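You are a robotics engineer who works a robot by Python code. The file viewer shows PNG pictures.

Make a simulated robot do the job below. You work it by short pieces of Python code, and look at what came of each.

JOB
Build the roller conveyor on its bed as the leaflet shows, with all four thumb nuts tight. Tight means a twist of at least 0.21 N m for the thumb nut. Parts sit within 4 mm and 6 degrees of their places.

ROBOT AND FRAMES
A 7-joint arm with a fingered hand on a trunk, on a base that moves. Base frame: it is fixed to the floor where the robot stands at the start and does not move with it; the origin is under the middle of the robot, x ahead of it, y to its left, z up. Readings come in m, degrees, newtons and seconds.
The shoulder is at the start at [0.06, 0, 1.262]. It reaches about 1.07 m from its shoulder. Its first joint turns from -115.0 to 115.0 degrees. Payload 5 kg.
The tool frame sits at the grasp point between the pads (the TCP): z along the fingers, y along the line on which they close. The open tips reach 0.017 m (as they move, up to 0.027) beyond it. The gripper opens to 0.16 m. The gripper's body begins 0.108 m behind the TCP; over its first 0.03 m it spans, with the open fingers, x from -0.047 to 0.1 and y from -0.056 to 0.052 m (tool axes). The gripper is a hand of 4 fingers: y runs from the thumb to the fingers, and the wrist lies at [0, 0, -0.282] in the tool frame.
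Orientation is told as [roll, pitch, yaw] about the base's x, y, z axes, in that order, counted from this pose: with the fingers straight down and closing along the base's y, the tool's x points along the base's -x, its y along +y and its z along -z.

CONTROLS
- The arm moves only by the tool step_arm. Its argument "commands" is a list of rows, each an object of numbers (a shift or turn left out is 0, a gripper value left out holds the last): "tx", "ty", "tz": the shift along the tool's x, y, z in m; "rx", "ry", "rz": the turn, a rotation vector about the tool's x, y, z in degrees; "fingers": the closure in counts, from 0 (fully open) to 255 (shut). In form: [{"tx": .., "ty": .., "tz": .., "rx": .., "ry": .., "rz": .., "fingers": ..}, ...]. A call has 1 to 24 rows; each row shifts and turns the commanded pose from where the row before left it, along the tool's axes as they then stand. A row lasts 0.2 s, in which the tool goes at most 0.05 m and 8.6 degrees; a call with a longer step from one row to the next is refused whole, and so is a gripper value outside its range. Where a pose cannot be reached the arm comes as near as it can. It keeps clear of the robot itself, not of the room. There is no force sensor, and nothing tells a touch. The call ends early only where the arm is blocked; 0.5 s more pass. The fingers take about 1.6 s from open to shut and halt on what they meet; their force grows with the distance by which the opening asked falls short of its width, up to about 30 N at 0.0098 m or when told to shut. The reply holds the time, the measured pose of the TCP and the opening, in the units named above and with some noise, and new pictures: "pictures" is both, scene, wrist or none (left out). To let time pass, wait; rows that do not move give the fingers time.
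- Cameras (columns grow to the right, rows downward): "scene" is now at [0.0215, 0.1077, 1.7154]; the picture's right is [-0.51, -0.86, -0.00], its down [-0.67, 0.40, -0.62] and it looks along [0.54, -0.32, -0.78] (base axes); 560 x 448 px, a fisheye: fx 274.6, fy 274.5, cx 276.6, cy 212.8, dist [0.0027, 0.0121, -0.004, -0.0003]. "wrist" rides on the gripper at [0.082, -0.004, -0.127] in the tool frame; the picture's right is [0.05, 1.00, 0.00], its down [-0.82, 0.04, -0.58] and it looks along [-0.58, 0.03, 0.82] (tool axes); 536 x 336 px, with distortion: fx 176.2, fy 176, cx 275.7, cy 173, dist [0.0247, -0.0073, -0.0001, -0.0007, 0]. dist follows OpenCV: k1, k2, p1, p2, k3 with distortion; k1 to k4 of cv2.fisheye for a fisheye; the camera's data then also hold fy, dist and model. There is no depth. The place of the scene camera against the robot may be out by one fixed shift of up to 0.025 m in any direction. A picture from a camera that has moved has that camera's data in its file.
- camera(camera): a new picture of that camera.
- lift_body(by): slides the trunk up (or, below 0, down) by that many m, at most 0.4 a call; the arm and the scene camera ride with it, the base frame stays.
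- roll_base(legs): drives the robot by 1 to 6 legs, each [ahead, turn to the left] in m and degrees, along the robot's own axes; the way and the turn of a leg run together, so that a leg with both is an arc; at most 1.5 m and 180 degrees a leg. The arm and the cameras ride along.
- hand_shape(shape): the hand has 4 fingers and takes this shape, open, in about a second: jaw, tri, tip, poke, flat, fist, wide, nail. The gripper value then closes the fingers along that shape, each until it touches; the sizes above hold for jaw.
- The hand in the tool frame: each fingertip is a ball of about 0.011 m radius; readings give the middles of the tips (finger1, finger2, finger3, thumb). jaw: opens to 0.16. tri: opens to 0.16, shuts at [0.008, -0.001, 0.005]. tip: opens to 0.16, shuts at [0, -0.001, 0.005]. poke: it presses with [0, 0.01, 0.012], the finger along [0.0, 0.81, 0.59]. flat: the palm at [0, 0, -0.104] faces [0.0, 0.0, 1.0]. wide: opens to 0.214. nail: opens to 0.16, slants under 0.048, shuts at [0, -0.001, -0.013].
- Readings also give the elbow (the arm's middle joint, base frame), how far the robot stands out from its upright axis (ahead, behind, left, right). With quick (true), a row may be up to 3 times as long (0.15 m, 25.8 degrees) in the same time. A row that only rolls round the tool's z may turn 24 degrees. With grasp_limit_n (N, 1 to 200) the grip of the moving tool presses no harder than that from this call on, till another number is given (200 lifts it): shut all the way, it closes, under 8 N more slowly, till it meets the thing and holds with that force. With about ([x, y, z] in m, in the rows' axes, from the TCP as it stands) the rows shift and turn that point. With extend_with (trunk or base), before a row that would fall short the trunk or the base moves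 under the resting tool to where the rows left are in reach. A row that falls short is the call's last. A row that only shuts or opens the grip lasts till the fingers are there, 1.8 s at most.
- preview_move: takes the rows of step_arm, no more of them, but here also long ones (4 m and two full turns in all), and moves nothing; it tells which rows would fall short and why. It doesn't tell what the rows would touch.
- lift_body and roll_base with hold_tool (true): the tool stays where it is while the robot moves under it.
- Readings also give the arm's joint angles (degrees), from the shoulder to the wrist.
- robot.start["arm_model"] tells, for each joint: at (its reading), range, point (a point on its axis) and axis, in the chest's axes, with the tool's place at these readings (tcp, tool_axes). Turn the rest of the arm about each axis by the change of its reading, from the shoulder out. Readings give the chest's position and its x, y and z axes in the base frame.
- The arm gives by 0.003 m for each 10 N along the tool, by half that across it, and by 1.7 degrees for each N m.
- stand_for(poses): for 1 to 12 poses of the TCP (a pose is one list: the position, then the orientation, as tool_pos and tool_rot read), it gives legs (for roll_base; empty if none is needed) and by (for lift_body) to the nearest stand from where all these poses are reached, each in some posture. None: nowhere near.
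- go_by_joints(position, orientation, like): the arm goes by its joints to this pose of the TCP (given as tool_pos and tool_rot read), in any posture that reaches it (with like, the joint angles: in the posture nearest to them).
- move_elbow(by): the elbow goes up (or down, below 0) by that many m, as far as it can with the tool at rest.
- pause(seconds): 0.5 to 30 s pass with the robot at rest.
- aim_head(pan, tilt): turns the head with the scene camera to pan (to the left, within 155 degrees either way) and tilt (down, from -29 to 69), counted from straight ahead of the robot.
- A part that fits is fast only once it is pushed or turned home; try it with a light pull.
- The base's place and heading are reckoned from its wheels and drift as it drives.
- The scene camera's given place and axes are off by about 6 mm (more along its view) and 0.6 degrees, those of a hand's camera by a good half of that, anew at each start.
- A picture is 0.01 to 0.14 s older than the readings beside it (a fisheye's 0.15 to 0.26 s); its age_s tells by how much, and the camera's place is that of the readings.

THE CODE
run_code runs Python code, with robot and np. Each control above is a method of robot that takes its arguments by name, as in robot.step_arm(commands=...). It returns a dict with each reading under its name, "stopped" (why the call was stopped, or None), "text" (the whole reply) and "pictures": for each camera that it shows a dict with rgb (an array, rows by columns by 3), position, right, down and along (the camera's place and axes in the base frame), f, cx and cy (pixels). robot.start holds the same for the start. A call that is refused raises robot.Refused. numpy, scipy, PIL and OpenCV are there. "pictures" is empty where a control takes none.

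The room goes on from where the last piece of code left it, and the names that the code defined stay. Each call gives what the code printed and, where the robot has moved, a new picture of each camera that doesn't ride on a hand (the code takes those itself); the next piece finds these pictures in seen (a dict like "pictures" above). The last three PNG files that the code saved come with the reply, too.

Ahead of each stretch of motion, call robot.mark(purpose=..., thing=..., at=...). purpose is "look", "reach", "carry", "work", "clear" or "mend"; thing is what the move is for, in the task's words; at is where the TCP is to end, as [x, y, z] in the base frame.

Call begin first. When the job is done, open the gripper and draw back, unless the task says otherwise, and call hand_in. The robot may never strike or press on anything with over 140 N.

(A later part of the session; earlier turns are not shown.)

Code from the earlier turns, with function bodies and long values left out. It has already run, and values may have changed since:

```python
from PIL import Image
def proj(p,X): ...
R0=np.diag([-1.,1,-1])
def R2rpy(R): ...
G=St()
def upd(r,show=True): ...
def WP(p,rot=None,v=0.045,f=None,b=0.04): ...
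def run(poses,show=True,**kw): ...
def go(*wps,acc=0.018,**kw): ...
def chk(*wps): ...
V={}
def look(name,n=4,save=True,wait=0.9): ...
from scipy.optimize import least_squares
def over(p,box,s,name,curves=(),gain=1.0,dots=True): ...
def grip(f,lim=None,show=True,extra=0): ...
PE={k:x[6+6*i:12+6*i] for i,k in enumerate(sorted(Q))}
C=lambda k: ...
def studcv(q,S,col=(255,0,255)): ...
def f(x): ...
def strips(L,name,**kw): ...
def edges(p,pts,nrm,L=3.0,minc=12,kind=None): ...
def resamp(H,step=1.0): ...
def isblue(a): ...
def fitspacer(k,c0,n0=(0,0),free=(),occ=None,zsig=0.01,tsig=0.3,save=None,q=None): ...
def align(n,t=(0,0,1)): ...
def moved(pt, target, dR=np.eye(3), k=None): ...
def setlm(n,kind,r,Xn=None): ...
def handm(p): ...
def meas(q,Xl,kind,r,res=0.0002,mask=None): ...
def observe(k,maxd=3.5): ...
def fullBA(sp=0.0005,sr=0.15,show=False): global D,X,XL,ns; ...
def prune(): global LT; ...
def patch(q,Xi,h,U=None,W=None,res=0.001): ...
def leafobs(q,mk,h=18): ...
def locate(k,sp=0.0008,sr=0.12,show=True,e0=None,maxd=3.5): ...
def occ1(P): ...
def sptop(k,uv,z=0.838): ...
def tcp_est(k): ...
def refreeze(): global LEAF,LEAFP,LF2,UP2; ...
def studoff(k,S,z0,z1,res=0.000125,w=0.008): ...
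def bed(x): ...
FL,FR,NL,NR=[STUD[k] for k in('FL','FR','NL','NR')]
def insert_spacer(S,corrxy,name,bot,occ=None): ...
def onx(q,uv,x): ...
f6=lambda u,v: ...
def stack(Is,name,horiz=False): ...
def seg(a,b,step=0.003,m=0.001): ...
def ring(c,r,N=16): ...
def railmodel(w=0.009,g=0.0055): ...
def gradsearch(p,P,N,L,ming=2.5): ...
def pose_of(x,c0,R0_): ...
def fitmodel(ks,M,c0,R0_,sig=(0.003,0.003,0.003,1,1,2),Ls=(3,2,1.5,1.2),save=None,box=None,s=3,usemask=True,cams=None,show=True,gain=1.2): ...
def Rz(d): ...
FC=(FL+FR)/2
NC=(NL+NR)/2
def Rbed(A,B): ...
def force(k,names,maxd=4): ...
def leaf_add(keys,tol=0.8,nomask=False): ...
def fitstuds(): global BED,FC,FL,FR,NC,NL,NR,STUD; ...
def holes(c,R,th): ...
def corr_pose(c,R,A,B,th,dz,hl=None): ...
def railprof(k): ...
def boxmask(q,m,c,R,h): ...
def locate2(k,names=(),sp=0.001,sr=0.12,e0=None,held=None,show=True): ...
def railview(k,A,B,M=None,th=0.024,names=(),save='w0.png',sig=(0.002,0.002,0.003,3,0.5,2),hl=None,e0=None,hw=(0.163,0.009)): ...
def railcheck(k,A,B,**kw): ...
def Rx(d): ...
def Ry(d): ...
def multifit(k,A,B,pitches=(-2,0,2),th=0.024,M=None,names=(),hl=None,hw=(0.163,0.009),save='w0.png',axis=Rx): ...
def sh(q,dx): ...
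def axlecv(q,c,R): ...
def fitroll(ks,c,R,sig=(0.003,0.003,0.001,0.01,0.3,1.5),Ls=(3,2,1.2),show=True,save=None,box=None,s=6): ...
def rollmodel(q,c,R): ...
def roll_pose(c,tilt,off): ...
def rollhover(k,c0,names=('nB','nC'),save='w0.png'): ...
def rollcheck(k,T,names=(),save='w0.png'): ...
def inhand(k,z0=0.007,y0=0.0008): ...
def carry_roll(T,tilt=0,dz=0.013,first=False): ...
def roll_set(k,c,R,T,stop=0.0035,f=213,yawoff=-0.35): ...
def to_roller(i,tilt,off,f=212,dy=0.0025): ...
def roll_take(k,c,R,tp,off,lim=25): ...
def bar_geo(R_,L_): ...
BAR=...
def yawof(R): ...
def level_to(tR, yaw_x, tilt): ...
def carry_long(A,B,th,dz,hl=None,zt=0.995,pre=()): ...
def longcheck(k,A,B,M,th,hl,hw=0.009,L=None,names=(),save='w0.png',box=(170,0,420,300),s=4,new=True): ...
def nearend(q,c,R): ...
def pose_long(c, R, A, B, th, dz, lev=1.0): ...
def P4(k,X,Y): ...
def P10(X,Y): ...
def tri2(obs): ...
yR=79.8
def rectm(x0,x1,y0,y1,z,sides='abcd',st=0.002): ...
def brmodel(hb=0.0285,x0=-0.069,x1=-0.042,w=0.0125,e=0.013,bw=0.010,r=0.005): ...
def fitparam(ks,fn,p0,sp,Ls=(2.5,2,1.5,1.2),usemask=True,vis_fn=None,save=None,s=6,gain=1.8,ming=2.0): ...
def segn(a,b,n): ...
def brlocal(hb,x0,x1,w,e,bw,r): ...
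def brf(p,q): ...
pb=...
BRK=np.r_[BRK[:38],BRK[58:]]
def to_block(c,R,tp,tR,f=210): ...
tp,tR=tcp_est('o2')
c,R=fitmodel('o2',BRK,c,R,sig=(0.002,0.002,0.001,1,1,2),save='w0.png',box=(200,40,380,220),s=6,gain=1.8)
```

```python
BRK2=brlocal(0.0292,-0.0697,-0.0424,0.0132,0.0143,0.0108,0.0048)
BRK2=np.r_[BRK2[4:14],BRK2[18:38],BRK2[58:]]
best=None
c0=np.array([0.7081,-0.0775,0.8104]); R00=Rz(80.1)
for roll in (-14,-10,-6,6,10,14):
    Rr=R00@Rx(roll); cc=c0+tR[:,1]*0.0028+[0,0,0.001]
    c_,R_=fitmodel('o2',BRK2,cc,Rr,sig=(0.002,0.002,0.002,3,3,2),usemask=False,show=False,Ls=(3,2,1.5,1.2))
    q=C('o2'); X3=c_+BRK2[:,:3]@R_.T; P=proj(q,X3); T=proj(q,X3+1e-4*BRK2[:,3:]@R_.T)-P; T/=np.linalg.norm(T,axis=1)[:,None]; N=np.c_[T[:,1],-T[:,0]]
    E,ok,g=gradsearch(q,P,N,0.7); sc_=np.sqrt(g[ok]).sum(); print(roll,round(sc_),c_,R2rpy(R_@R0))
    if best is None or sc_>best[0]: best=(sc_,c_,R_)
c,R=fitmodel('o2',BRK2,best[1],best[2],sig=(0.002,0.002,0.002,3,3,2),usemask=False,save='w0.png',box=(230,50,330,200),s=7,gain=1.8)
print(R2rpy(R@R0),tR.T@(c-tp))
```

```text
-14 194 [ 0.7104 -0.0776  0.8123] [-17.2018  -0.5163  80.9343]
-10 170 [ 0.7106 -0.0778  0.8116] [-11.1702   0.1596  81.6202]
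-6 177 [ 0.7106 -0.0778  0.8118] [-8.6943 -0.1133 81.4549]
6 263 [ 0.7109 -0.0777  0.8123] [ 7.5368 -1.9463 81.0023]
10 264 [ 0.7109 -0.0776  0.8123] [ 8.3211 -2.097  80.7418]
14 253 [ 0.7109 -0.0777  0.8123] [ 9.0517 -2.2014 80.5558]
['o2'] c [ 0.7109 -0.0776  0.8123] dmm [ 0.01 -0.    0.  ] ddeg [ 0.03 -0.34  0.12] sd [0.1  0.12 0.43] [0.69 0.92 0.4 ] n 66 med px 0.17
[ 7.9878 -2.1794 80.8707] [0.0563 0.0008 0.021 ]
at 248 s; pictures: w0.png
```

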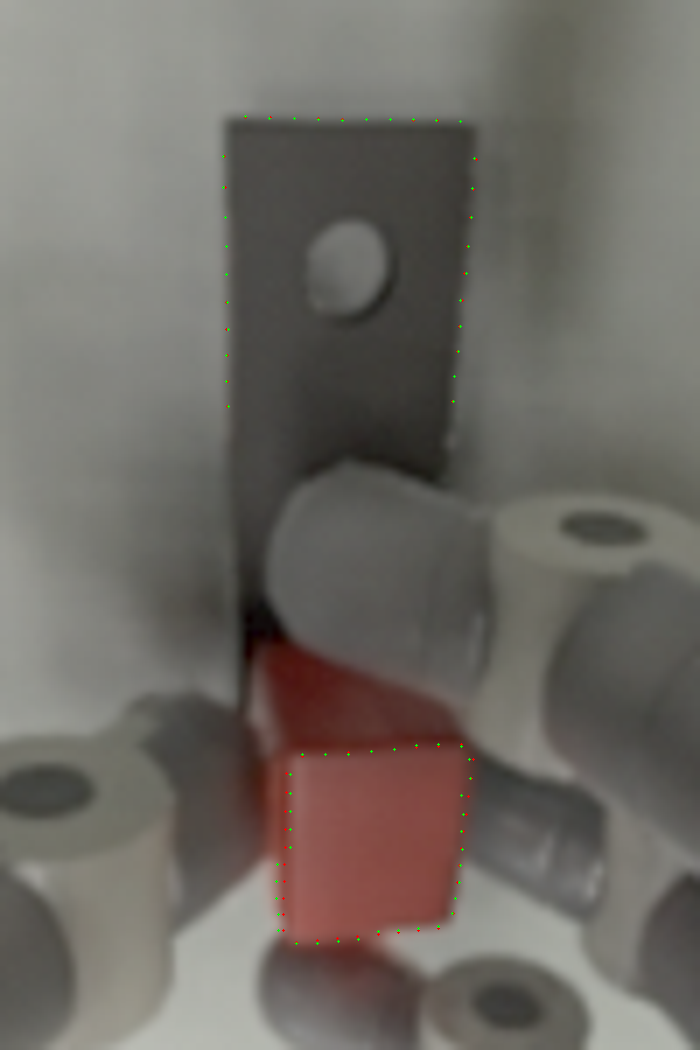

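```python
IN=(tR.T@(c-tp),tR.T@R)
RT_=Rbed(FL,FR)
def pose_part(c,R,T,Rt):
    return moved(c,T,Rt@R.T)
T=np.r_[FL[:2],0.955]
p2,R2=pose_part(tp+tR@IN[0]+(G.p-tp),tR@IN[1],T,RT_)
robot.mark(purpose='carry',thing='red sensor bracket',at=(p2-[0,0,0.038]).tolist())
W=[WP(G.p+[0,0,0.012],v=0.008,b=0.005),WP([G.p[0]-0.003,G.p[1]+0.003,0.992],b=0.03),WP([p2[0],p2[1],0.992],R2,b=0.012),WP(p2,v=0.01)]
chk(*W); go(*W,acc=0.014)
def brcheck(k,S,save='w0.png',new=True,sig=(0.002,0.002,0.002,4,3,2),box=(200,20,380,220)):
    if new: look(k,4,save=False,wait=0.3)
    PE[k]=np.zeros(6); tp,tR=tcp_est(k); Rr=tR@IN[1]
    locate2(k,held=(tp+tR@IN[0]+Rr@[-0.028,0,0.01],Rr,np.array([0.044,0.014,0.02]))); tp,tR=tcp_est(k)
    c,R=fitmodel(k,BRK2,tp+tR@IN[0],tR@IN[1],sig=sig,usemask=False)
    print('true-cmd',np.round((tp-G.p)*1e3,1),'hole-stud',np.round((c-0.0035*R[:,2]-S)*1e3,1),'rpy rel',np.round(R2rpy(RT_.T@R@R0),1),'in tool',np.round(tR.T@(c-tp),4))
    q=C(k); cv=[(proj(q,c+BRK2[:,:3]@R.T),(255,0,0)),(proj(q,c+ring([0,0,0],0.0048)[:,:3]@R.T),(255,0,0)),(proj(q,ring(np.r_[S[:2],0.938],0.003)[:,:3]),(0,255,0))]
    cb=np.r_[(FC if S[0]>0.55 else NC)[:2],0.9127]; cv.append((proj(q,cb+BAR[:,:3]@RT_.T),(0,128,255)))
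    if save: over(V[k],box,5,save,cv,gain=1.5)
    return c,R,tp,tR
c,R,tp,tR=brcheck('o3',FL)
```

```text
11 rows: every row is in reach
fingertips at the last pose, as now bent (base frame): [[0.599, -0.001, 0.973], [0.617, -0.032, 0.974], [0.594, -0.06, 0.974], [0.577, -0.029, 0.97]]
t 250.6 pos [0.5928, -0.0301, 0.9779] rot [11.0, -1.8, -93.7] open 0.01 stop None
  q [-4.3, 24.3, 1.0, 132.2, -20.5, 15.4, 20.7] base [0.0943, -0.0506, -0.1] chest [0.0935, -0.0534, 1.2626]
  tips [[0.0297, 0.0022, 0.0032], [0.0001, 0.0233, 0.0069], [-0.03, 0.0016, 0.0037], [0.0, -0.0167, 0.0033]]
  rows 12 meas-cmd mm [-0.6 -1.7  0.5] deg [-0.29  0.27 -0.19]
o3 located [] 19 edges 0 mm [-0.03  0.36  0.2 ] deg [ 0.03 -0.01  0.02] res [] 0.11
['o3'] c [0.6015 0.0252 0.9533] dmm [ 0.42 -0.59 -1.51] ddeg [-0.9   1.39 -0.75] sd [0.12 0.15 0.36] [0.55 0.77 0.45] n 61 med px 0.14
true-cmd [-0.8 -1.  -0.4] hole-stud [-0.3 -1.6 13.6] rpy rel [ 1.3  0.8 -0.9] in tool [0.0558 0.0009 0.0226]
at 251 s; pictures: scene, w0.png
```

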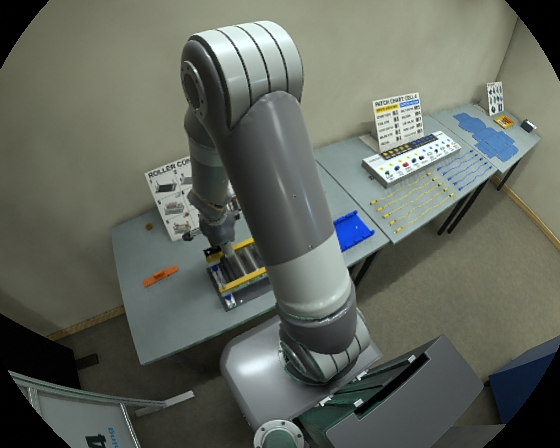

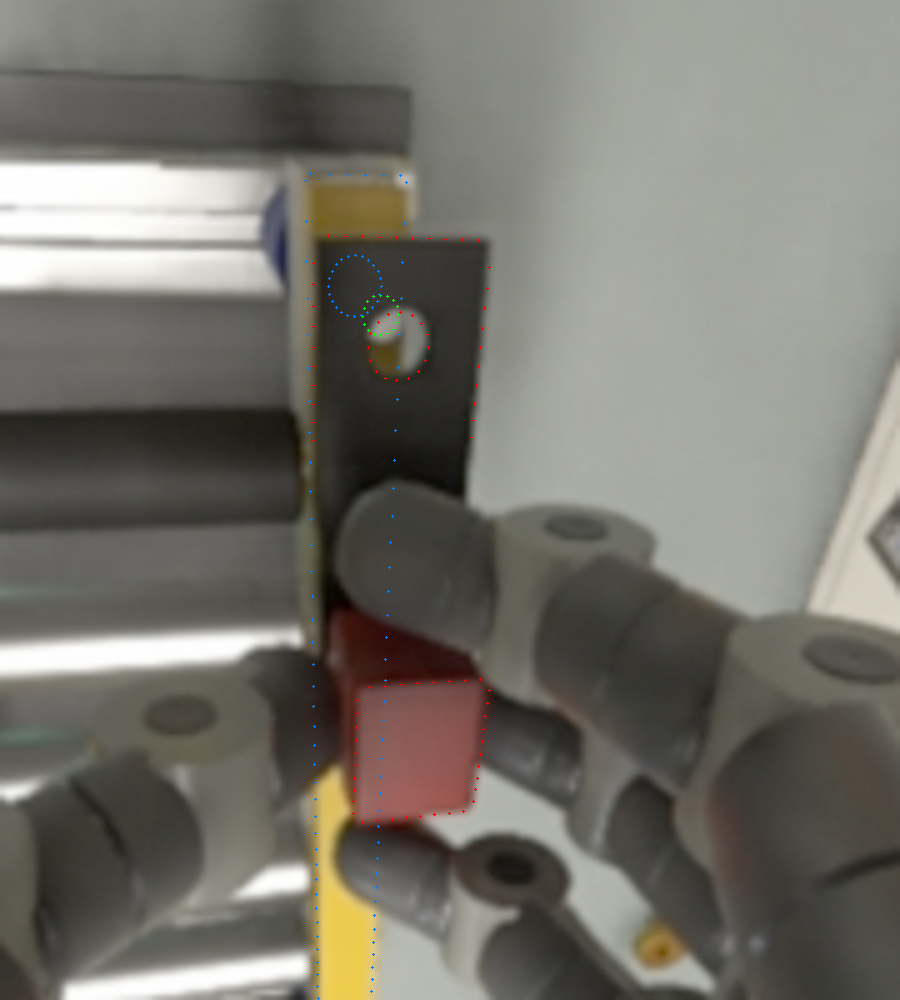

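```python
IN=(tR.T@(c-tp),tR.T@R)
p2,R2=pose_part(c,R,np.r_[FL[:2]+[0.0002,-0.0007],0.9440],RT_)
go(WP(p2,R2,v=0.005))
c,R,tp,tR=brcheck('o4',FL,sig=(0.001,0.001,0.001,1,1,1))
q=C('o4'); over(V['o4'],(255,80,305,130),16,'w1.png',[(proj(q,c+ring([0,0,0],0.0048,32)[:,:3]@R.T),(255,0,0)),(proj(q,c+ring([0,0,-0.0035],0.0048,32)[:,:3]@R.T),(255,128,0)),(proj(q,ring(np.r_[FL[:2],0.938],0.003,24)[:,:3]),(0,255,0))],gain=1.3)
```

```text
t 251.7 pos [0.5947, -0.0297, 0.9675] rot [12.5, -0.7, -92.6] open 0.0081 stop None
  q [-3.5, 25.5, 1.2, 133.2, -20.0, 10.9, 21.0] base [0.0943, -0.0506, -0.1] chest [0.0937, -0.054, 1.2617]
  tips [[0.0297, 0.0022, 0.0032], [0.0001, 0.0226, 0.0053], [-0.03, 0.0016, 0.0037], [-0.0005, -0.0176, 0.0041]]
  rows 3 meas-cmd mm [ 0.5 -1.6  0.3] deg [-0.01  0.05 -0.01]
o4 located [] 21 edges 0 mm [0.58 0.49 0.19] deg [ 0.05 -0.03  0.04] res [] 0.09
['o4'] c [0.6027 0.0265 0.944 ] dmm [ 0.56  0.17 -0.15] ddeg [ 0.11 -2.17 -0.91] sd [0.14 0.15 0.34] [0.48 0.69 0.39] n 61 med px 0.22
true-cmd [-0.4 -0.8 -0.4] hole-stud [ 1.1 -0.2  4.3] rpy rel [-2.4 -0.4 -0.7] in tool [0.056  0.0014 0.0229]
at 252 s; pictures: scene, w0.png, w1.png
```

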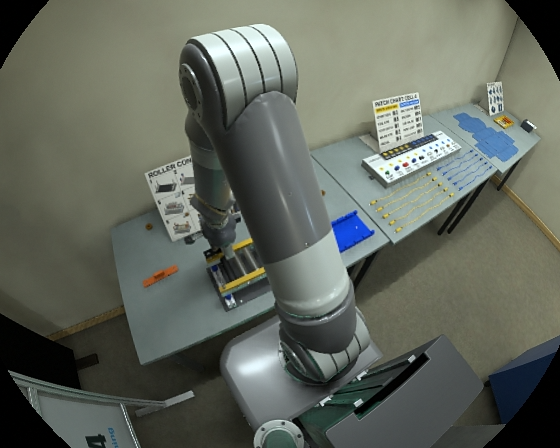

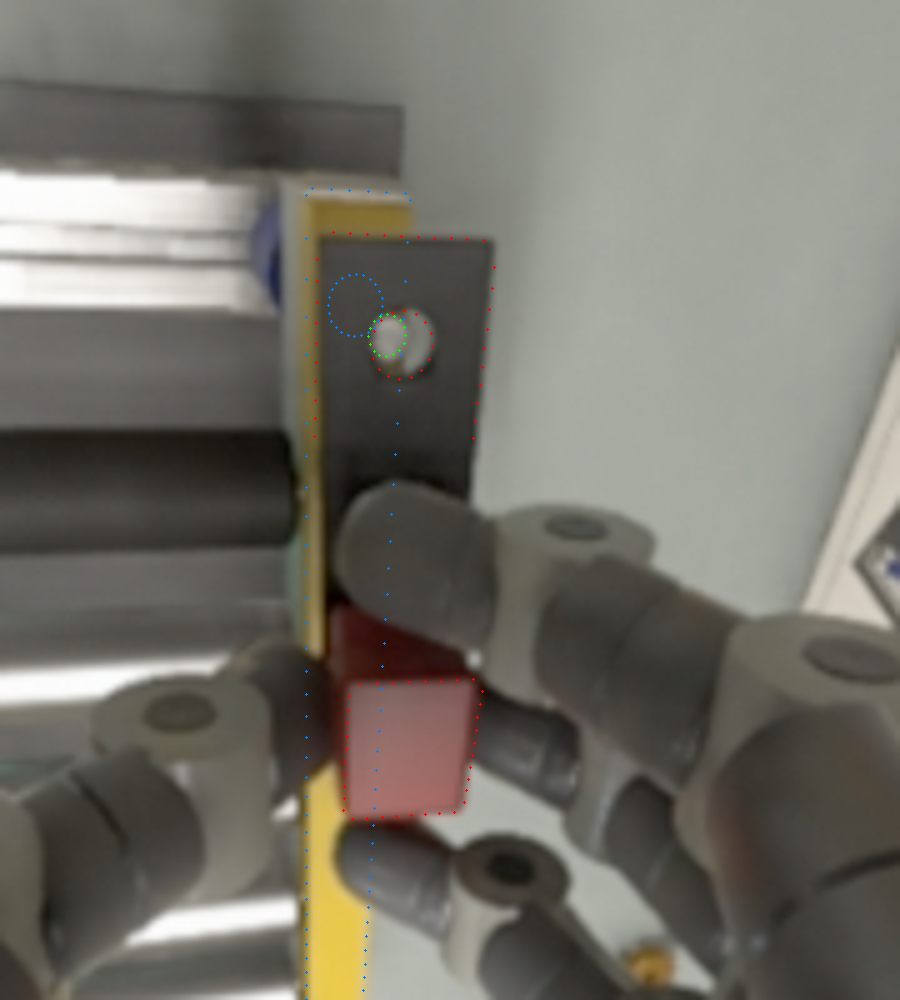

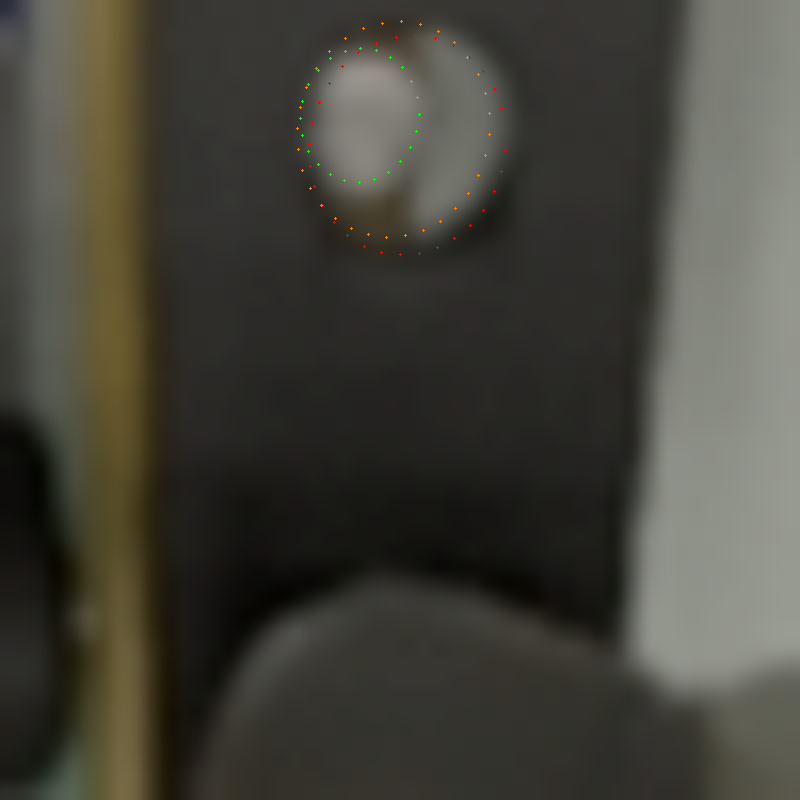

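```python
c,R=fitmodel('o4',BRK2,c,R,sig=(0.001,0.001,0.001,1,3,1),usemask=False); print(R2rpy(RT_.T@R@R0))
IN=(tR.T@(c-tp),tR.T@R)
p2,R2=pose_part(c,R,np.r_[FL[:2]+[-0.0001,-0.0002],0.9435],RT_)
run([(p2,R2,None),(p2,R2,None),(p2-[0,0,0.004],R2,None),(p2-[0,0,0.009],R2,None)])
c,R,tp,tR=brcheck('o5',FL,sig=(0.001,0.001,0.001,2,3,1.5))
```

```text
['o4'] c [0.6028 0.0265 0.9439] dmm [ 0.07 -0.04 -0.11] ddeg [-0.26 -1.87  0.71] sd [0.13 0.14 0.32] [0.46 0.84 0.45] n 59 med px 0.16
[-4.2474 -0.2037  0.0486]
t 253.0 pos [0.595, -0.0308, 0.9595] rot [8.3, -1.1, -92.7] open 0.0081 stop None
  q [-0.3, 27.9, 4.3, 129.7, -20.1, 17.2, 17.2] base [0.0943, -0.0506, -0.1] chest [0.0935, -0.054, 1.2618]
  tips [[0.0297, 0.0022, 0.0032], [0.0001, 0.0226, 0.0053], [-0.03, 0.0016, 0.0037], [-0.0005, -0.0176, 0.0041]]
  rows 4 meas-cmd mm [ 0.3 -2.8  1.1] deg [-0.19  0.01 -0.13]
o5 located [] 16 edges 0 mm [-0.13  0.46 -0.23] deg [0.01 0.03 0.04] res [] 0.12
['o5'] c [0.6019 0.0264 0.9373] dmm [0.68 0.58 1.73] ddeg [-0.72 -4.71  0.23] sd [0.15 0.16 0.68] [1.04 1.06 0.52] n 54 med px 0.19
true-cmd [-0.9 -1.5  0.9] hole-stud [ 0.5 -0.4 -2.3] rpy rel [-4.8  0.6  0.1] in tool [0.0566 0.0024 0.0214]
at 253 s; pictures: scene, w0.png
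```

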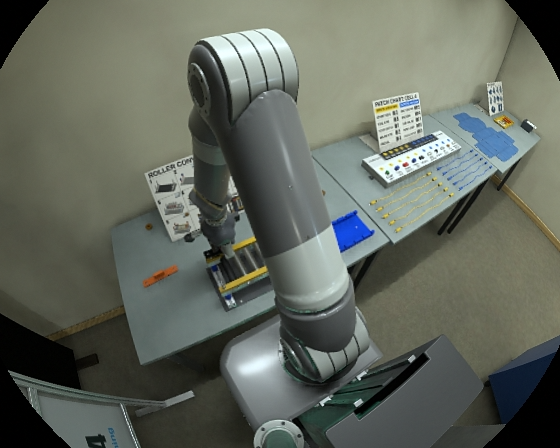

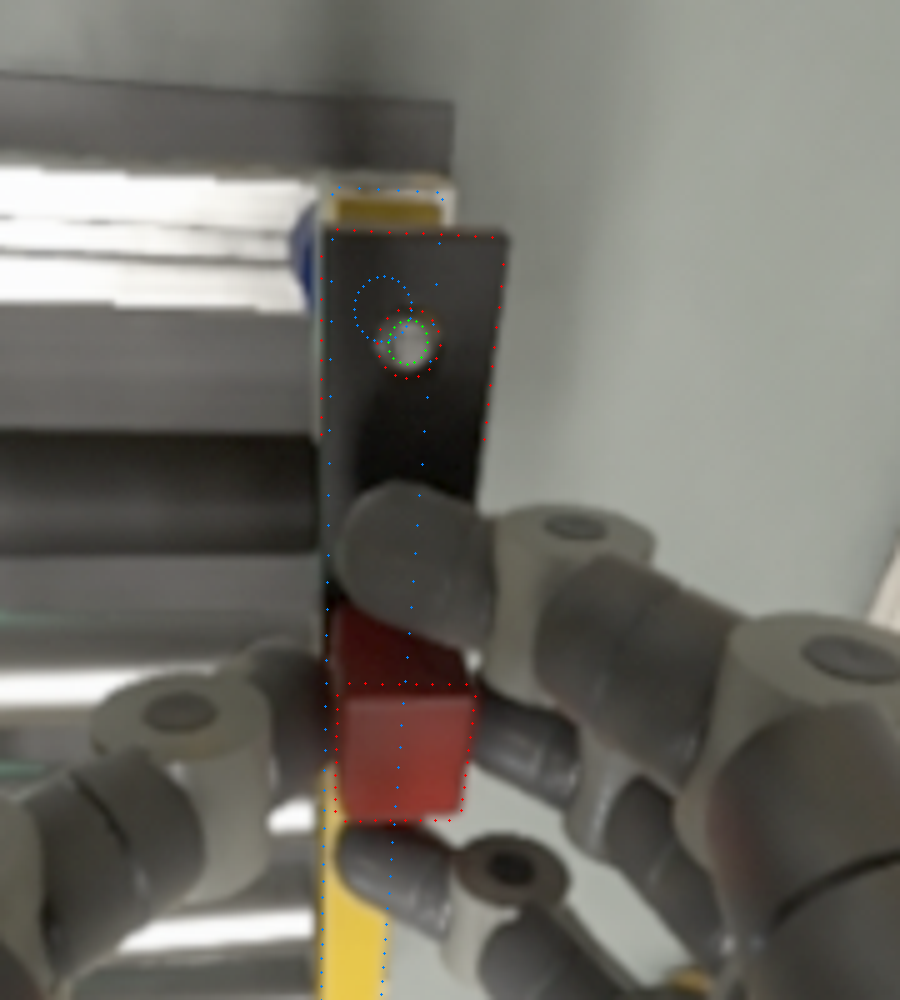

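```python
def multibr(k,S,pitches=(-12,-8,-4,0,4),rolls=(0,-4),save='w0.png',M=None):
    M=BRK2 if M is None else M
    tp,tR=tcp_est(k); c0=tp+tR@IN[0]; R00=tR@IN[1]; piv=tp+tR@np.array([0,0.002,0.005]); best=None; q=C(k)
    for pt in pitches:
      for rl in rolls:
        dR=R00@Ry(pt)@Rx(rl)@R00.T; c_,R_=fitmodel(k,M,piv+dR@(c0-piv),dR@R00,sig=(0.002,0.002,0.002,3,3,2),usemask=False,show=False,Ls=(2.5,1.5,1.2))
        X3=c_+M[:,:3]@R_.T; P=proj(q,X3); T=proj(q,X3+1e-4*M[:,3:]@R_.T)-P; T/=np.linalg.norm(T,axis=1)[:,None]; N=np.c_[T[:,1],-T[:,0]]
        E,ok,g=gradsearch(q,P,N,0.7); sc_=np.sqrt(g[ok]).sum(); print(pt,rl,round(sc_),c_,np.round(R2rpy(RT_.T@R_@R0),1))
        if best is None or sc_>best[0]: best=(sc_,c_,R_)
    c,R=fitmodel(k,M,best[1],best[2],sig=(0.002,0.002,0.002,3,3,2),usemask=False,save=save,box=(240,55,330,195),s=8,gain=1.8,Ls=(1.5,1.2))
    print('hole-stud',np.round((c-0.0035*R[:,2]-S)*1e3,1),'rpy rel',np.round(R2rpy(RT_.T@R@R0),1)); return c,R,tp,tR
c,R,tp,tR=multibr('o5',FL)
q=C('o5'); over(V['o5'],(260,70,305,105),24,'w1.png',[(proj(q,c+ring([0,0,0],0.0048,32)[:,:3]@R.T),(255,0,0)),(proj(q,ring(np.r_[FL[:2],0.938],0.003,24)[:,:3]),(0,255,0))],gain=2.0)
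```

```text
-12 0 279 [0.6011 0.0273 0.9428] [-0.2 -6.4 -0.3]
-12 -4 282 [0.6011 0.0272 0.9426] [-1.3 -5.9 -0. ]
-8 0 282 [0.6012 0.0271 0.9424] [-0.5 -5.8 -0.3]
-8 -4 282 [0.6012 0.0271 0.9423] [-1.5 -5.6 -0. ]
-4 0 282 [0.6013 0.027  0.9419] [-0.8 -5.3 -0.3]
-4 -4 276 [0.6013 0.027  0.9419] [-1.7 -5.1 -0. ]
0 0 253 [0.6018 0.0266 0.9386] [-4.3 -1.   0.2]
0 -4 260 [0.6018 0.0266 0.9385] [-5.2 -0.6  0.5]
4 0 181 [0.6022 0.0258 0.9331] [-3.6  5.6 -0.9]
4 -4 234 [0.602  0.0263 0.9366] [-5.7  2.1  0.3]
['o5'] c [0.6012 0.0271 0.9421] dmm [-0.03  0.03  0.2 ] ddeg [0.18 0.02 0.01] sd [0.13 0.16 0.46] [0.61 1.02 0.38] n 62 med px 0.17
hole-stud [-0.4  0.6  2.5] rpy rel [-0.8 -5.4 -0.3]
at 253 s; pictures: w0.png, w1.png
```

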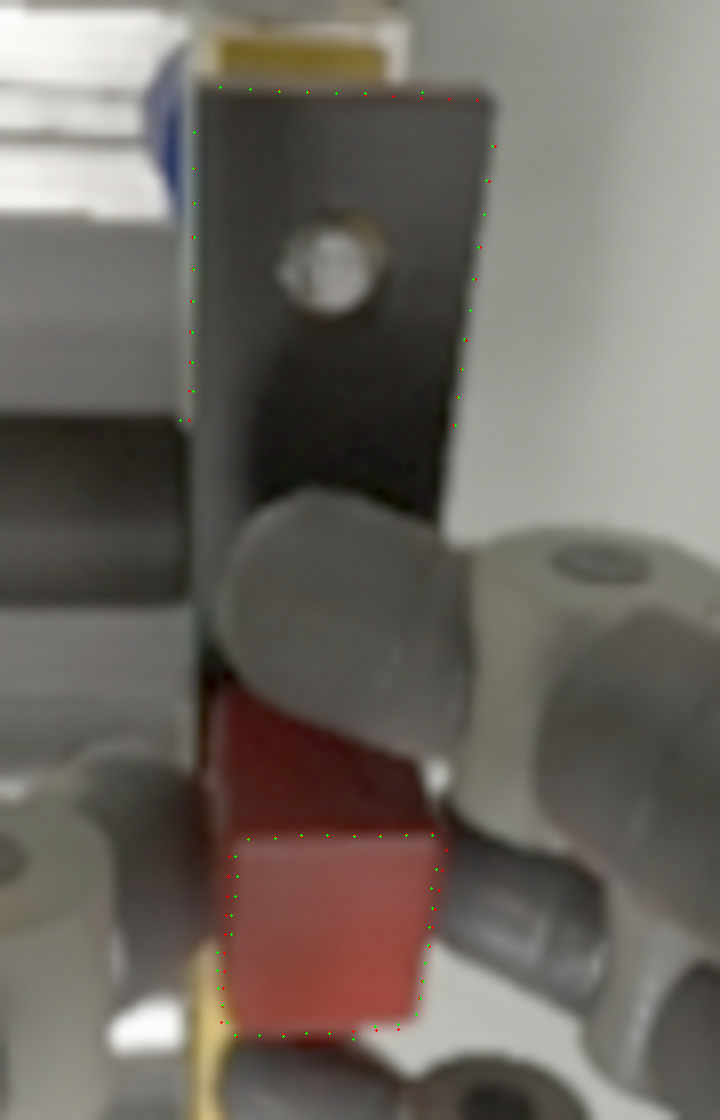

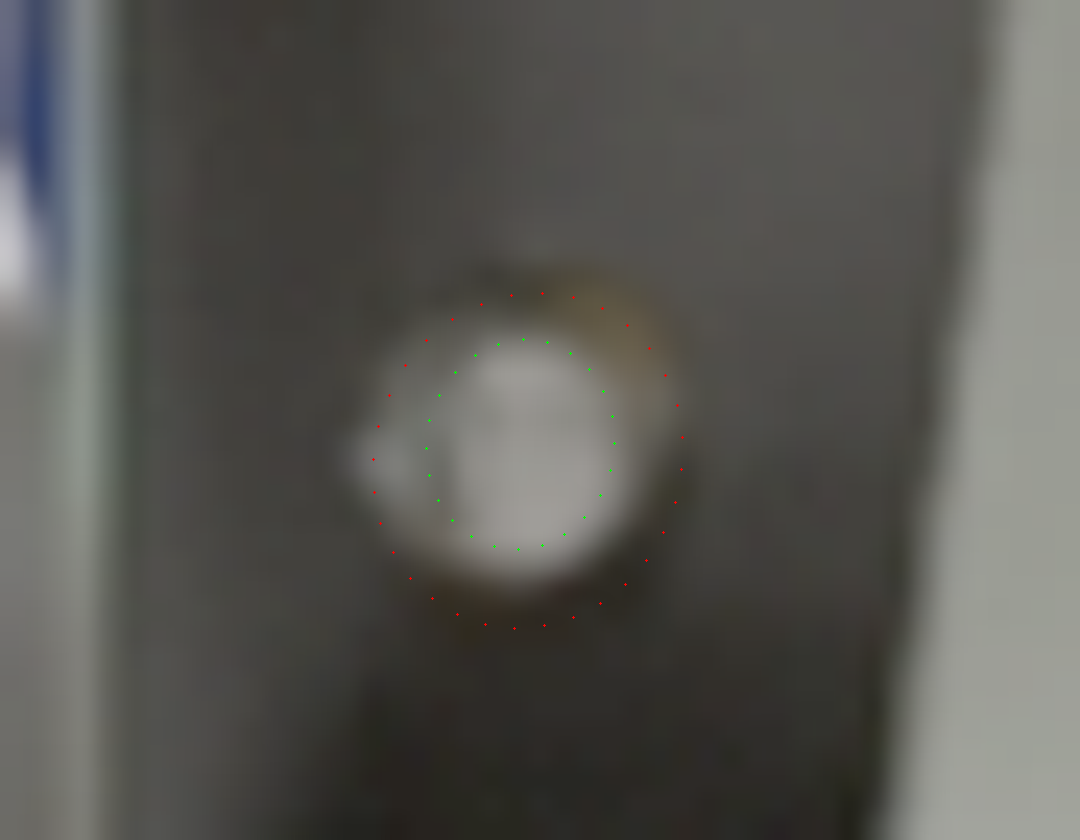

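```python
IN=(tR.T@(c-tp),tR.T@R)
robot.mark(purpose='mend',thing='red sensor bracket',at=(G.p+[0,0,0.005]).tolist())
hb=c-0.0035*R[:,2]
p2,R2=moved(hb,hb+[0.0007,-0.0007,0.0005],RT_@R.T)
go(WP(p2,R2,v=0.004))
look('o6',4,save=False,wait=0.3); PE['o6']=np.zeros(6); locate2('o6')
c,R,tp,tR=multibr('o6',FL,pitches=(-2,2),rolls=(0,))
def holezoom(k,c,R,S,name='w1.png',th=0.0035,r=0.0048,gain=2.0):
    q=C(k); u,v=proj(q,c)[0].astype(int)
    over(V[k],(u-20,max(0,v-16),u+20,max(0,v-16)+32),26,name,[(proj(q,c+ring([0,0,0],r,32)[:,:3]@R.T),(255,0,0)),(proj(q,c+ring([0,0,-th],r,32)[:,:3]@R.T),(255,160,0)),(proj(q,ring(np.r_[S[:2],0.938],0.003,24)[:,:3]),(0,255,0))],gain=gain)
holezoom('o6',c,R,FL)
```

```text
t 255.0 pos [0.5959, -0.0281, 0.9643] rot [7.6, -6.7, -92.4] open 0.0081 stop None
  q [-9.4, 28.0, -1.4, 128.3, -28.3, 21.6, 25.8] base [0.0943, -0.0506, -0.1] chest [0.0934, -0.0535, 1.2622]
  tips [[0.0297, 0.0022, 0.0032], [0.0001, 0.0226, 0.0053], [-0.03, 0.0016, 0.0037], [-0.0005, -0.0176, 0.0041]]
  rows 8 meas-cmd mm [-0.3 -1.5  0.2] deg [-0.37 -0.07 -0.22]
o6 located [] 16 edges 0 mm [-0.62 -0.73 -0.18] deg [-0.04  0.05 -0.06] res [] 0.15
-2 0 283 [0.6022 0.0277 0.9425] [ 0.9 -0.9 -0.5]
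2 0 283 [0.6023 0.0275 0.9422] [ 0.8 -0.6 -0.5]
['o6'] c [0.6022 0.0277 0.9425] dmm [-0.   -0.    0.01] ddeg [ 0.1   0.35 -0.05] sd [0.13 0.19 0.44] [0.55 0.81 0.42] n 59 med px 0.17
hole-stud [0.4 1.  2.8] rpy rel [ 1.3 -1.  -0.6]
at 255 s; pictures: scene, w0.png, w1.png
```

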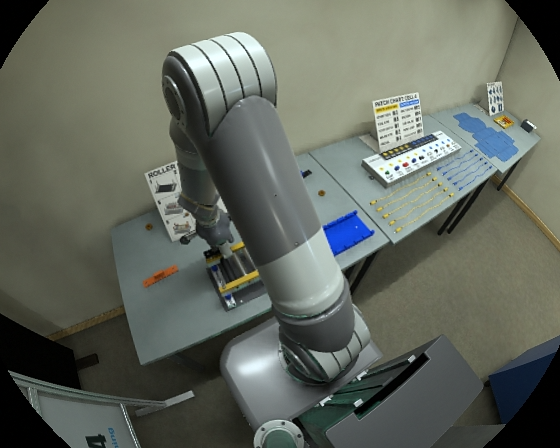

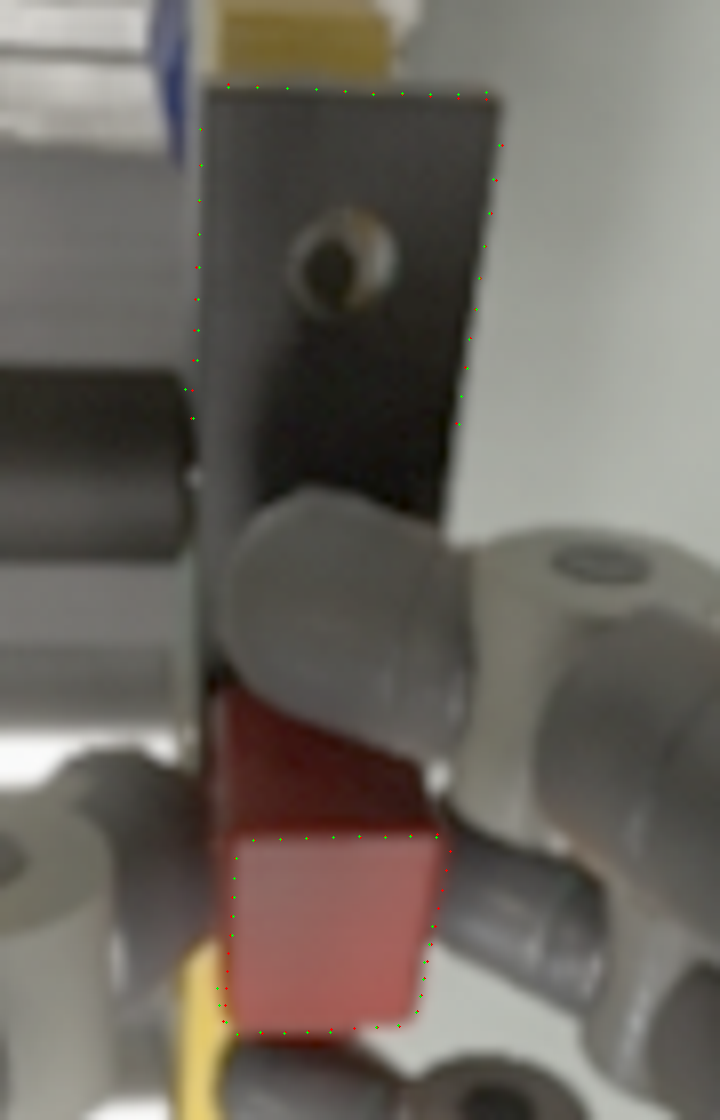

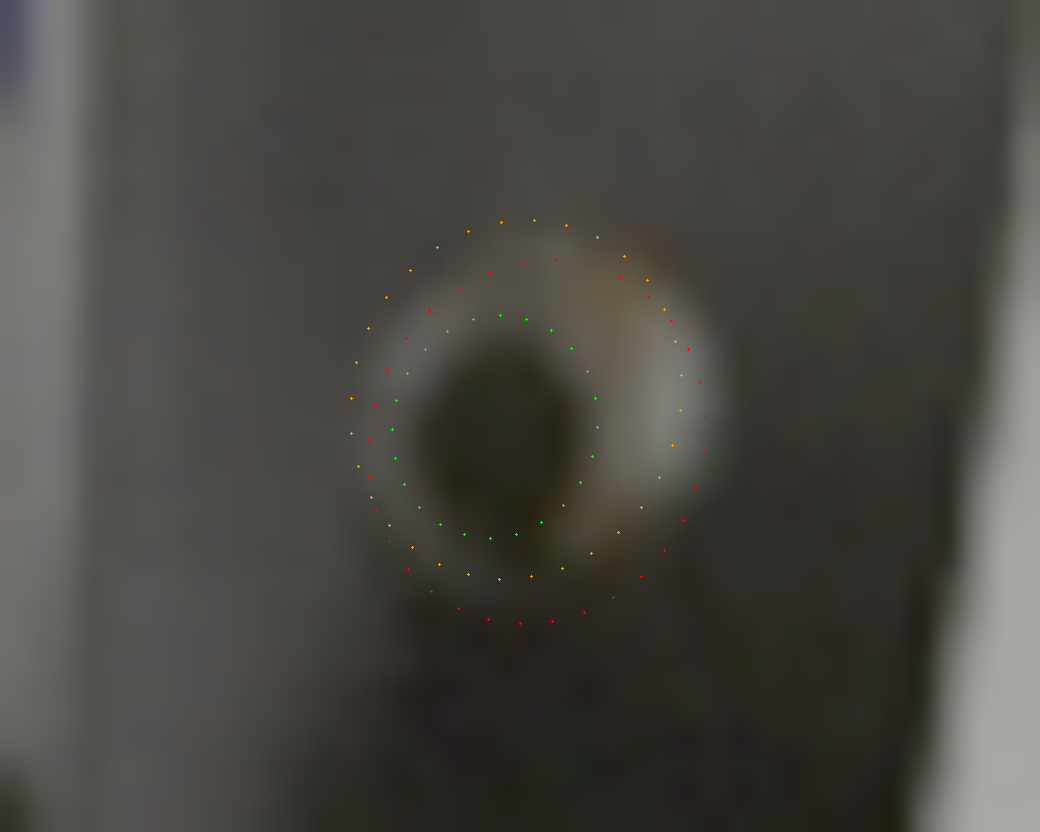

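```python
IN=(tR.T@(c-tp),tR.T@R)
p2=G.p+[-0.0009,-0.00145,0]
run([(p2,G.R,None)])
look('o7',4,save=False,wait=0.3); PE['o7']=np.zeros(6); locate2('o7')
c,R,tp,tR=multibr('o7',FL,pitches=(0,),rolls=(0,),save=None)
holezoom('o7',c,R,FL)
```

```text
t 255.5 pos [0.5958, -0.0291, 0.9638] rot [7.6, -6.7, -92.3] open 0.0081 stop None
  q [-9.3, 28.0, -1.4, 128.4, -28.3, 21.5, 25.8] base [0.0943, -0.0506, -0.1] chest [0.0936, -0.0537, 1.2622]
  tips [[0.0297, 0.0022, 0.0032], [0.0001, 0.0226, 0.0053], [-0.03, 0.0016, 0.0037], [-0.0005, -0.0176, 0.0041]]
  rows 1 meas-cmd mm [ 0.5 -1.1 -0.3] deg [-0.37 -0.07 -0.12]
o7 located [] 16 edges 0 mm [-0.22 -0.16  1.01] deg [-0.03 -0.06 -0.03] res [] 0.11
0 0 303 [0.6015 0.0263 0.94  ] [ 1.7  1.2 -0.3]
['o7'] c [0.6016 0.0262 0.9397] dmm [ 0.03 -0.09 -0.21] ddeg [-0.24  0.04 -0.06] sd [0.13 0.19 0.42] [0.55 0.86 0.47] n 58 med px 0.18
hole-stud [-0.3 -0.6  0. ] rpy rel [ 1.7  1.4 -0.3]
at 256 s; pictures: scene, w1.png
```

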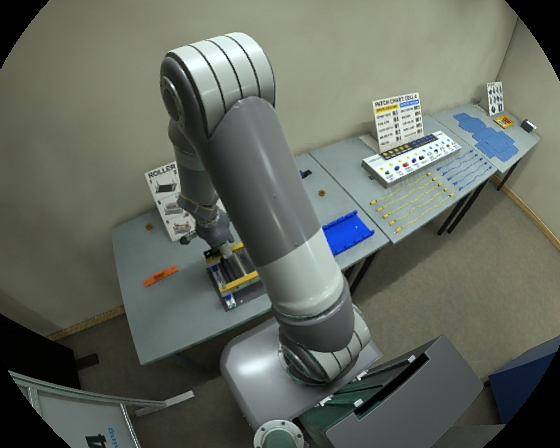

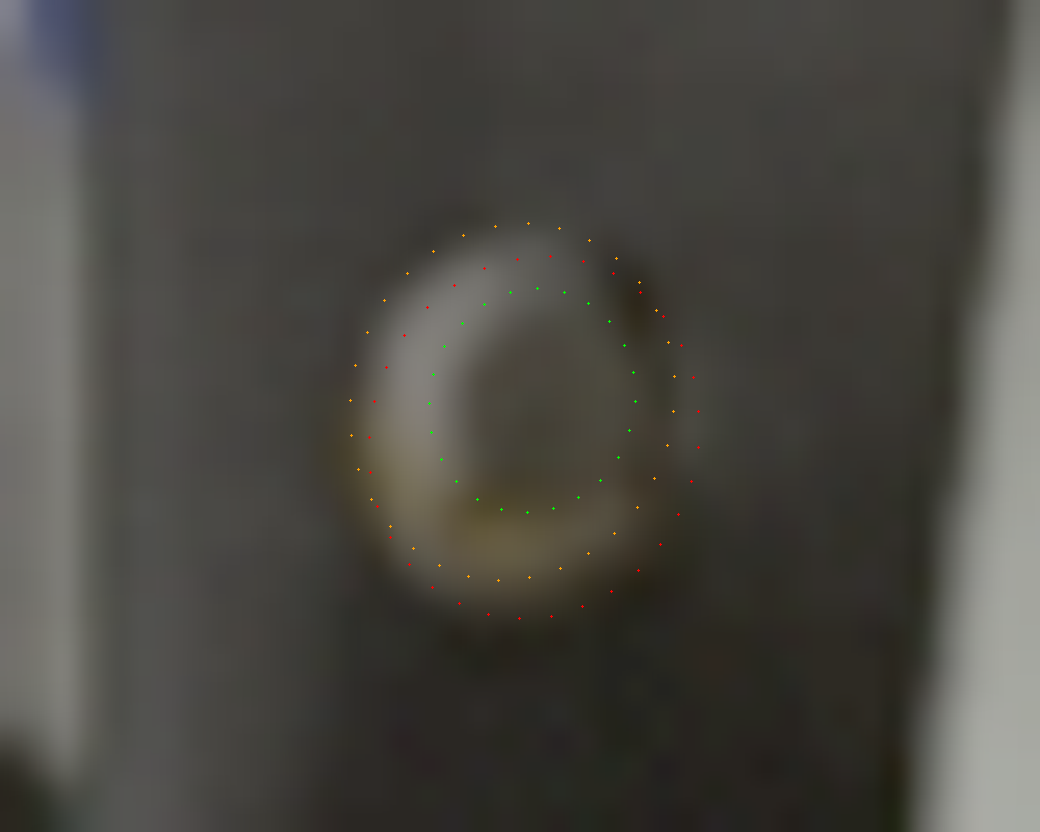

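```python
IN=(tR.T@(c-tp),tR.T@R)
robot.mark(purpose='carry',thing='red sensor bracket',at=(G.p-[0,0,0.025]).tolist())
go(WP(G.p+[0.0002,0,-0.0175],v=0.006))
look('o8',4,save=False,wait=0.3); PE['o8']=np.zeros(6); locate2('o8')
c,R,tp,tR=multibr('o8',FL,pitches=(-6,-3,0),rolls=(0,),save=None)
cb,Rbb=fitmodel('o8',BAR[(BAR[:,0]<0.02)|(BAR[:,0]>0.161)],np.r_[FC[:2],0.9127],RT_,sig=(0.002,0.002,0.0003,0.1,0.1,0.5))
lipc=c+R@np.array([-0.055,0,-0.0085]); print('lip centre in bar frame',np.round(Rbb.T@(lipc-cb)*1e3,1),'hole',np.round(Rbb.T@(c-0.0035*R[:,2]-cb)*1e3,1))
q=C('o8'); over(V['o8'],(200,20,380,290),4,'w0.png',[(proj(q,c+BRK2[:,:3]@R.T),(255,0,0)),(proj(q,cb+BAR[:,:3]@Rbb.T),(0,128,255))],gain=1.5)
```

```text
t 256.5 pos [0.5957, -0.0302, 0.9462] rot [7.4, -6.6, -92.2] open 0.0081 stop None
  q [-10.5, 30.7, -2.7, 128.1, -28.4, 18.8, 27.7] base [0.0943, -0.0506, -0.1] chest [0.0936, -0.0536, 1.2622]
  tips [[0.0297, 0.0022, 0.0032], [0.0001, 0.0226, 0.0053], [-0.03, 0.0016, 0.0037], [-0.0005, -0.0176, 0.0041]]
  rows 3 meas-cmd mm [ 0.2 -2.2 -0.4] deg [-0.27  0.13 -0.04]
o8 located [] 16 edges 0 mm [-0.01  0.3  -0.62] deg [0.04 0.04 0.02] res [] 0.15
-6 0 293 [0.6009 0.0258 0.922 ] [ 1.7  1.  -0.2]
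-3 0 291 [0.6009 0.0256 0.9216] [ 1.6  1.4 -0.2]
0 0 289 [0.6009 0.0256 0.9214] [ 1.3  1.7 -0.1]
['o8'] c [0.6009 0.0256 0.9215] dmm [ 0.07 -0.19 -0.47] ddeg [-0.56 -0.32  0.07] sd [0.14 0.18 0.4 ] [0.55 0.96 0.52] n 59 med px 0.17
hole-stud [ -0.9  -1.3 -18.2] rpy rel [ 1.3  1.5 -0.1]
['o8'] c [ 0.5956 -0.118   0.913 ] dmm [-0.03  0.21  0.29] ddeg [-0.09  0.   -0.12] sd [0.18 0.19 0.28] [0.09 0.1  0.11] n 73 med px 0.15
lip centre in bar frame [88.5  1.2  1.6] hole [143.6   1.1   5.2]
at 257 s; pictures: scene, w0.png
```

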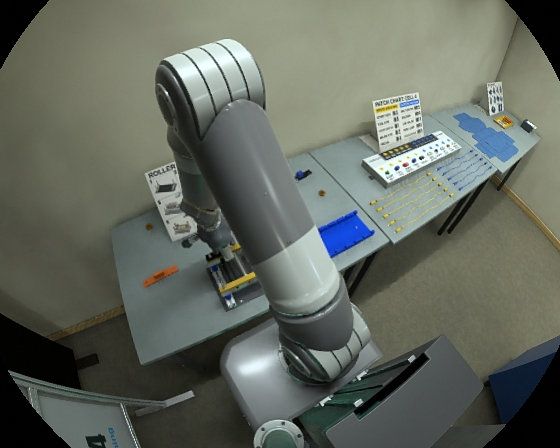

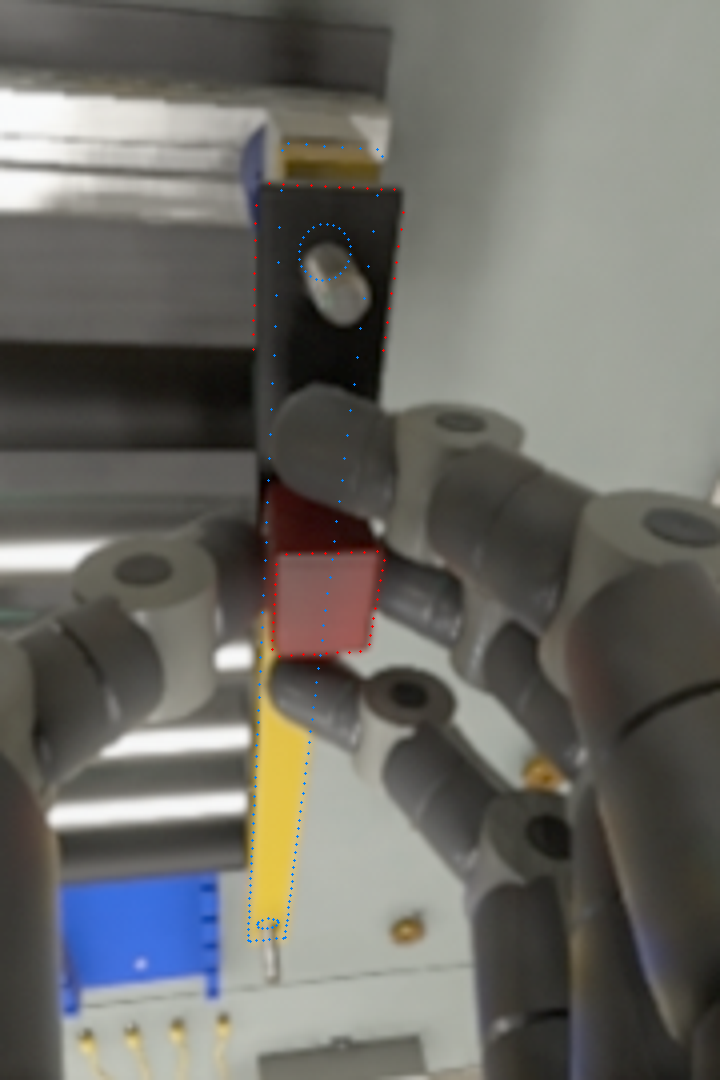

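```python
IN=(tR.T@(c-tp),tR.T@R)
p2=G.p+[0.0009,0.0006,0]
run([(p2-[0,0,0.001],G.R,None),(p2-[0,0,0.004],G.R,None),(p2-[0,0,0.0068],G.R,None)])
look('o9',4,save=False,wait=0.3); PE['o9']=np.zeros(6); locate2('o9')
c,R,tp,tR=multibr('o9',FL,pitches=(-3,0),rolls=(0,),save=None)
cb,Rbb=fitmodel('o9',BAR[(BAR[:,0]<0.02)|(BAR[:,0]>0.161)],np.r_[FC[:2],0.9127],RT_,sig=(0.002,0.002,0.0003,0.1,0.1,0.5))
lipc=c+R@np.array([-0.055,0,-0.0085]); print('lip centre in bar frame',np.round(Rbb.T@(lipc-cb)*1e3,1),'hole',np.round(Rbb.T@(c-0.0035*R[:,2]-cb)*1e3,1))
q=C('o9'); over(V['o9'],(200,20,380,290),4,'w0.png',[(proj(q,c+BRK2[:,:3]@R.T),(255,0,0)),(proj(q,cb+BAR[:,:3]@Rbb.T),(0,128,255))],gain=1.5)
```

```text
t 257.5 pos [0.5959, -0.0307, 0.9391] rot [7.6, -6.7, -92.4] open 0.0081 stop None
  q [-10.8, 31.6, -3.1, 127.9, -28.3, 17.9, 28.2] base [0.0943, -0.0506, -0.1] chest [0.0933, -0.0538, 1.2622]
  tips [[0.0297, 0.0022, 0.0032], [0.0001, 0.0226, 0.0053], [-0.03, 0.0016, 0.0037], [-0.0005, -0.0176, 0.0041]]
  rows 3 meas-cmd mm [-0.5 -3.3 -0.7] deg [-0.37 -0.07 -0.22]
o9 located [] 16 edges 0 mm [-0.2  -0.19  0.22] deg [-0.03 -0.   -0.01] res [] 0.13
-3 0 280 [0.6015 0.0265 0.9181] [ 2.4 -1.1 -0.9]
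0 0 276 [0.6016 0.0264 0.9178] [ 2.3 -0.7 -1. ]
['o9'] c [0.6015 0.0265 0.9181] dmm [ 0.01 -0.02 -0.02] ddeg [-0.04  0.18 -0.12] sd [0.15 0.18 0.44] [0.57 0.78 0.41] n 60 med px 0.18
hole-stud [ -0.3  -0.2 -21.6] rpy rel [ 2.5 -1.  -1. ]
['o9'] c [ 0.5959 -0.1182  0.913 ] dmm [0.23 0.03 0.27] ddeg [-0.1   0.01 -0.05] sd [0.15 0.18 0.26] [0.09 0.1  0.09] n 77 med px 0.14
lip centre in bar frame [90.   1.8 -4.2] hole [144.9   0.7   1.9]
at 258 s; pictures: scene, w0.png
```

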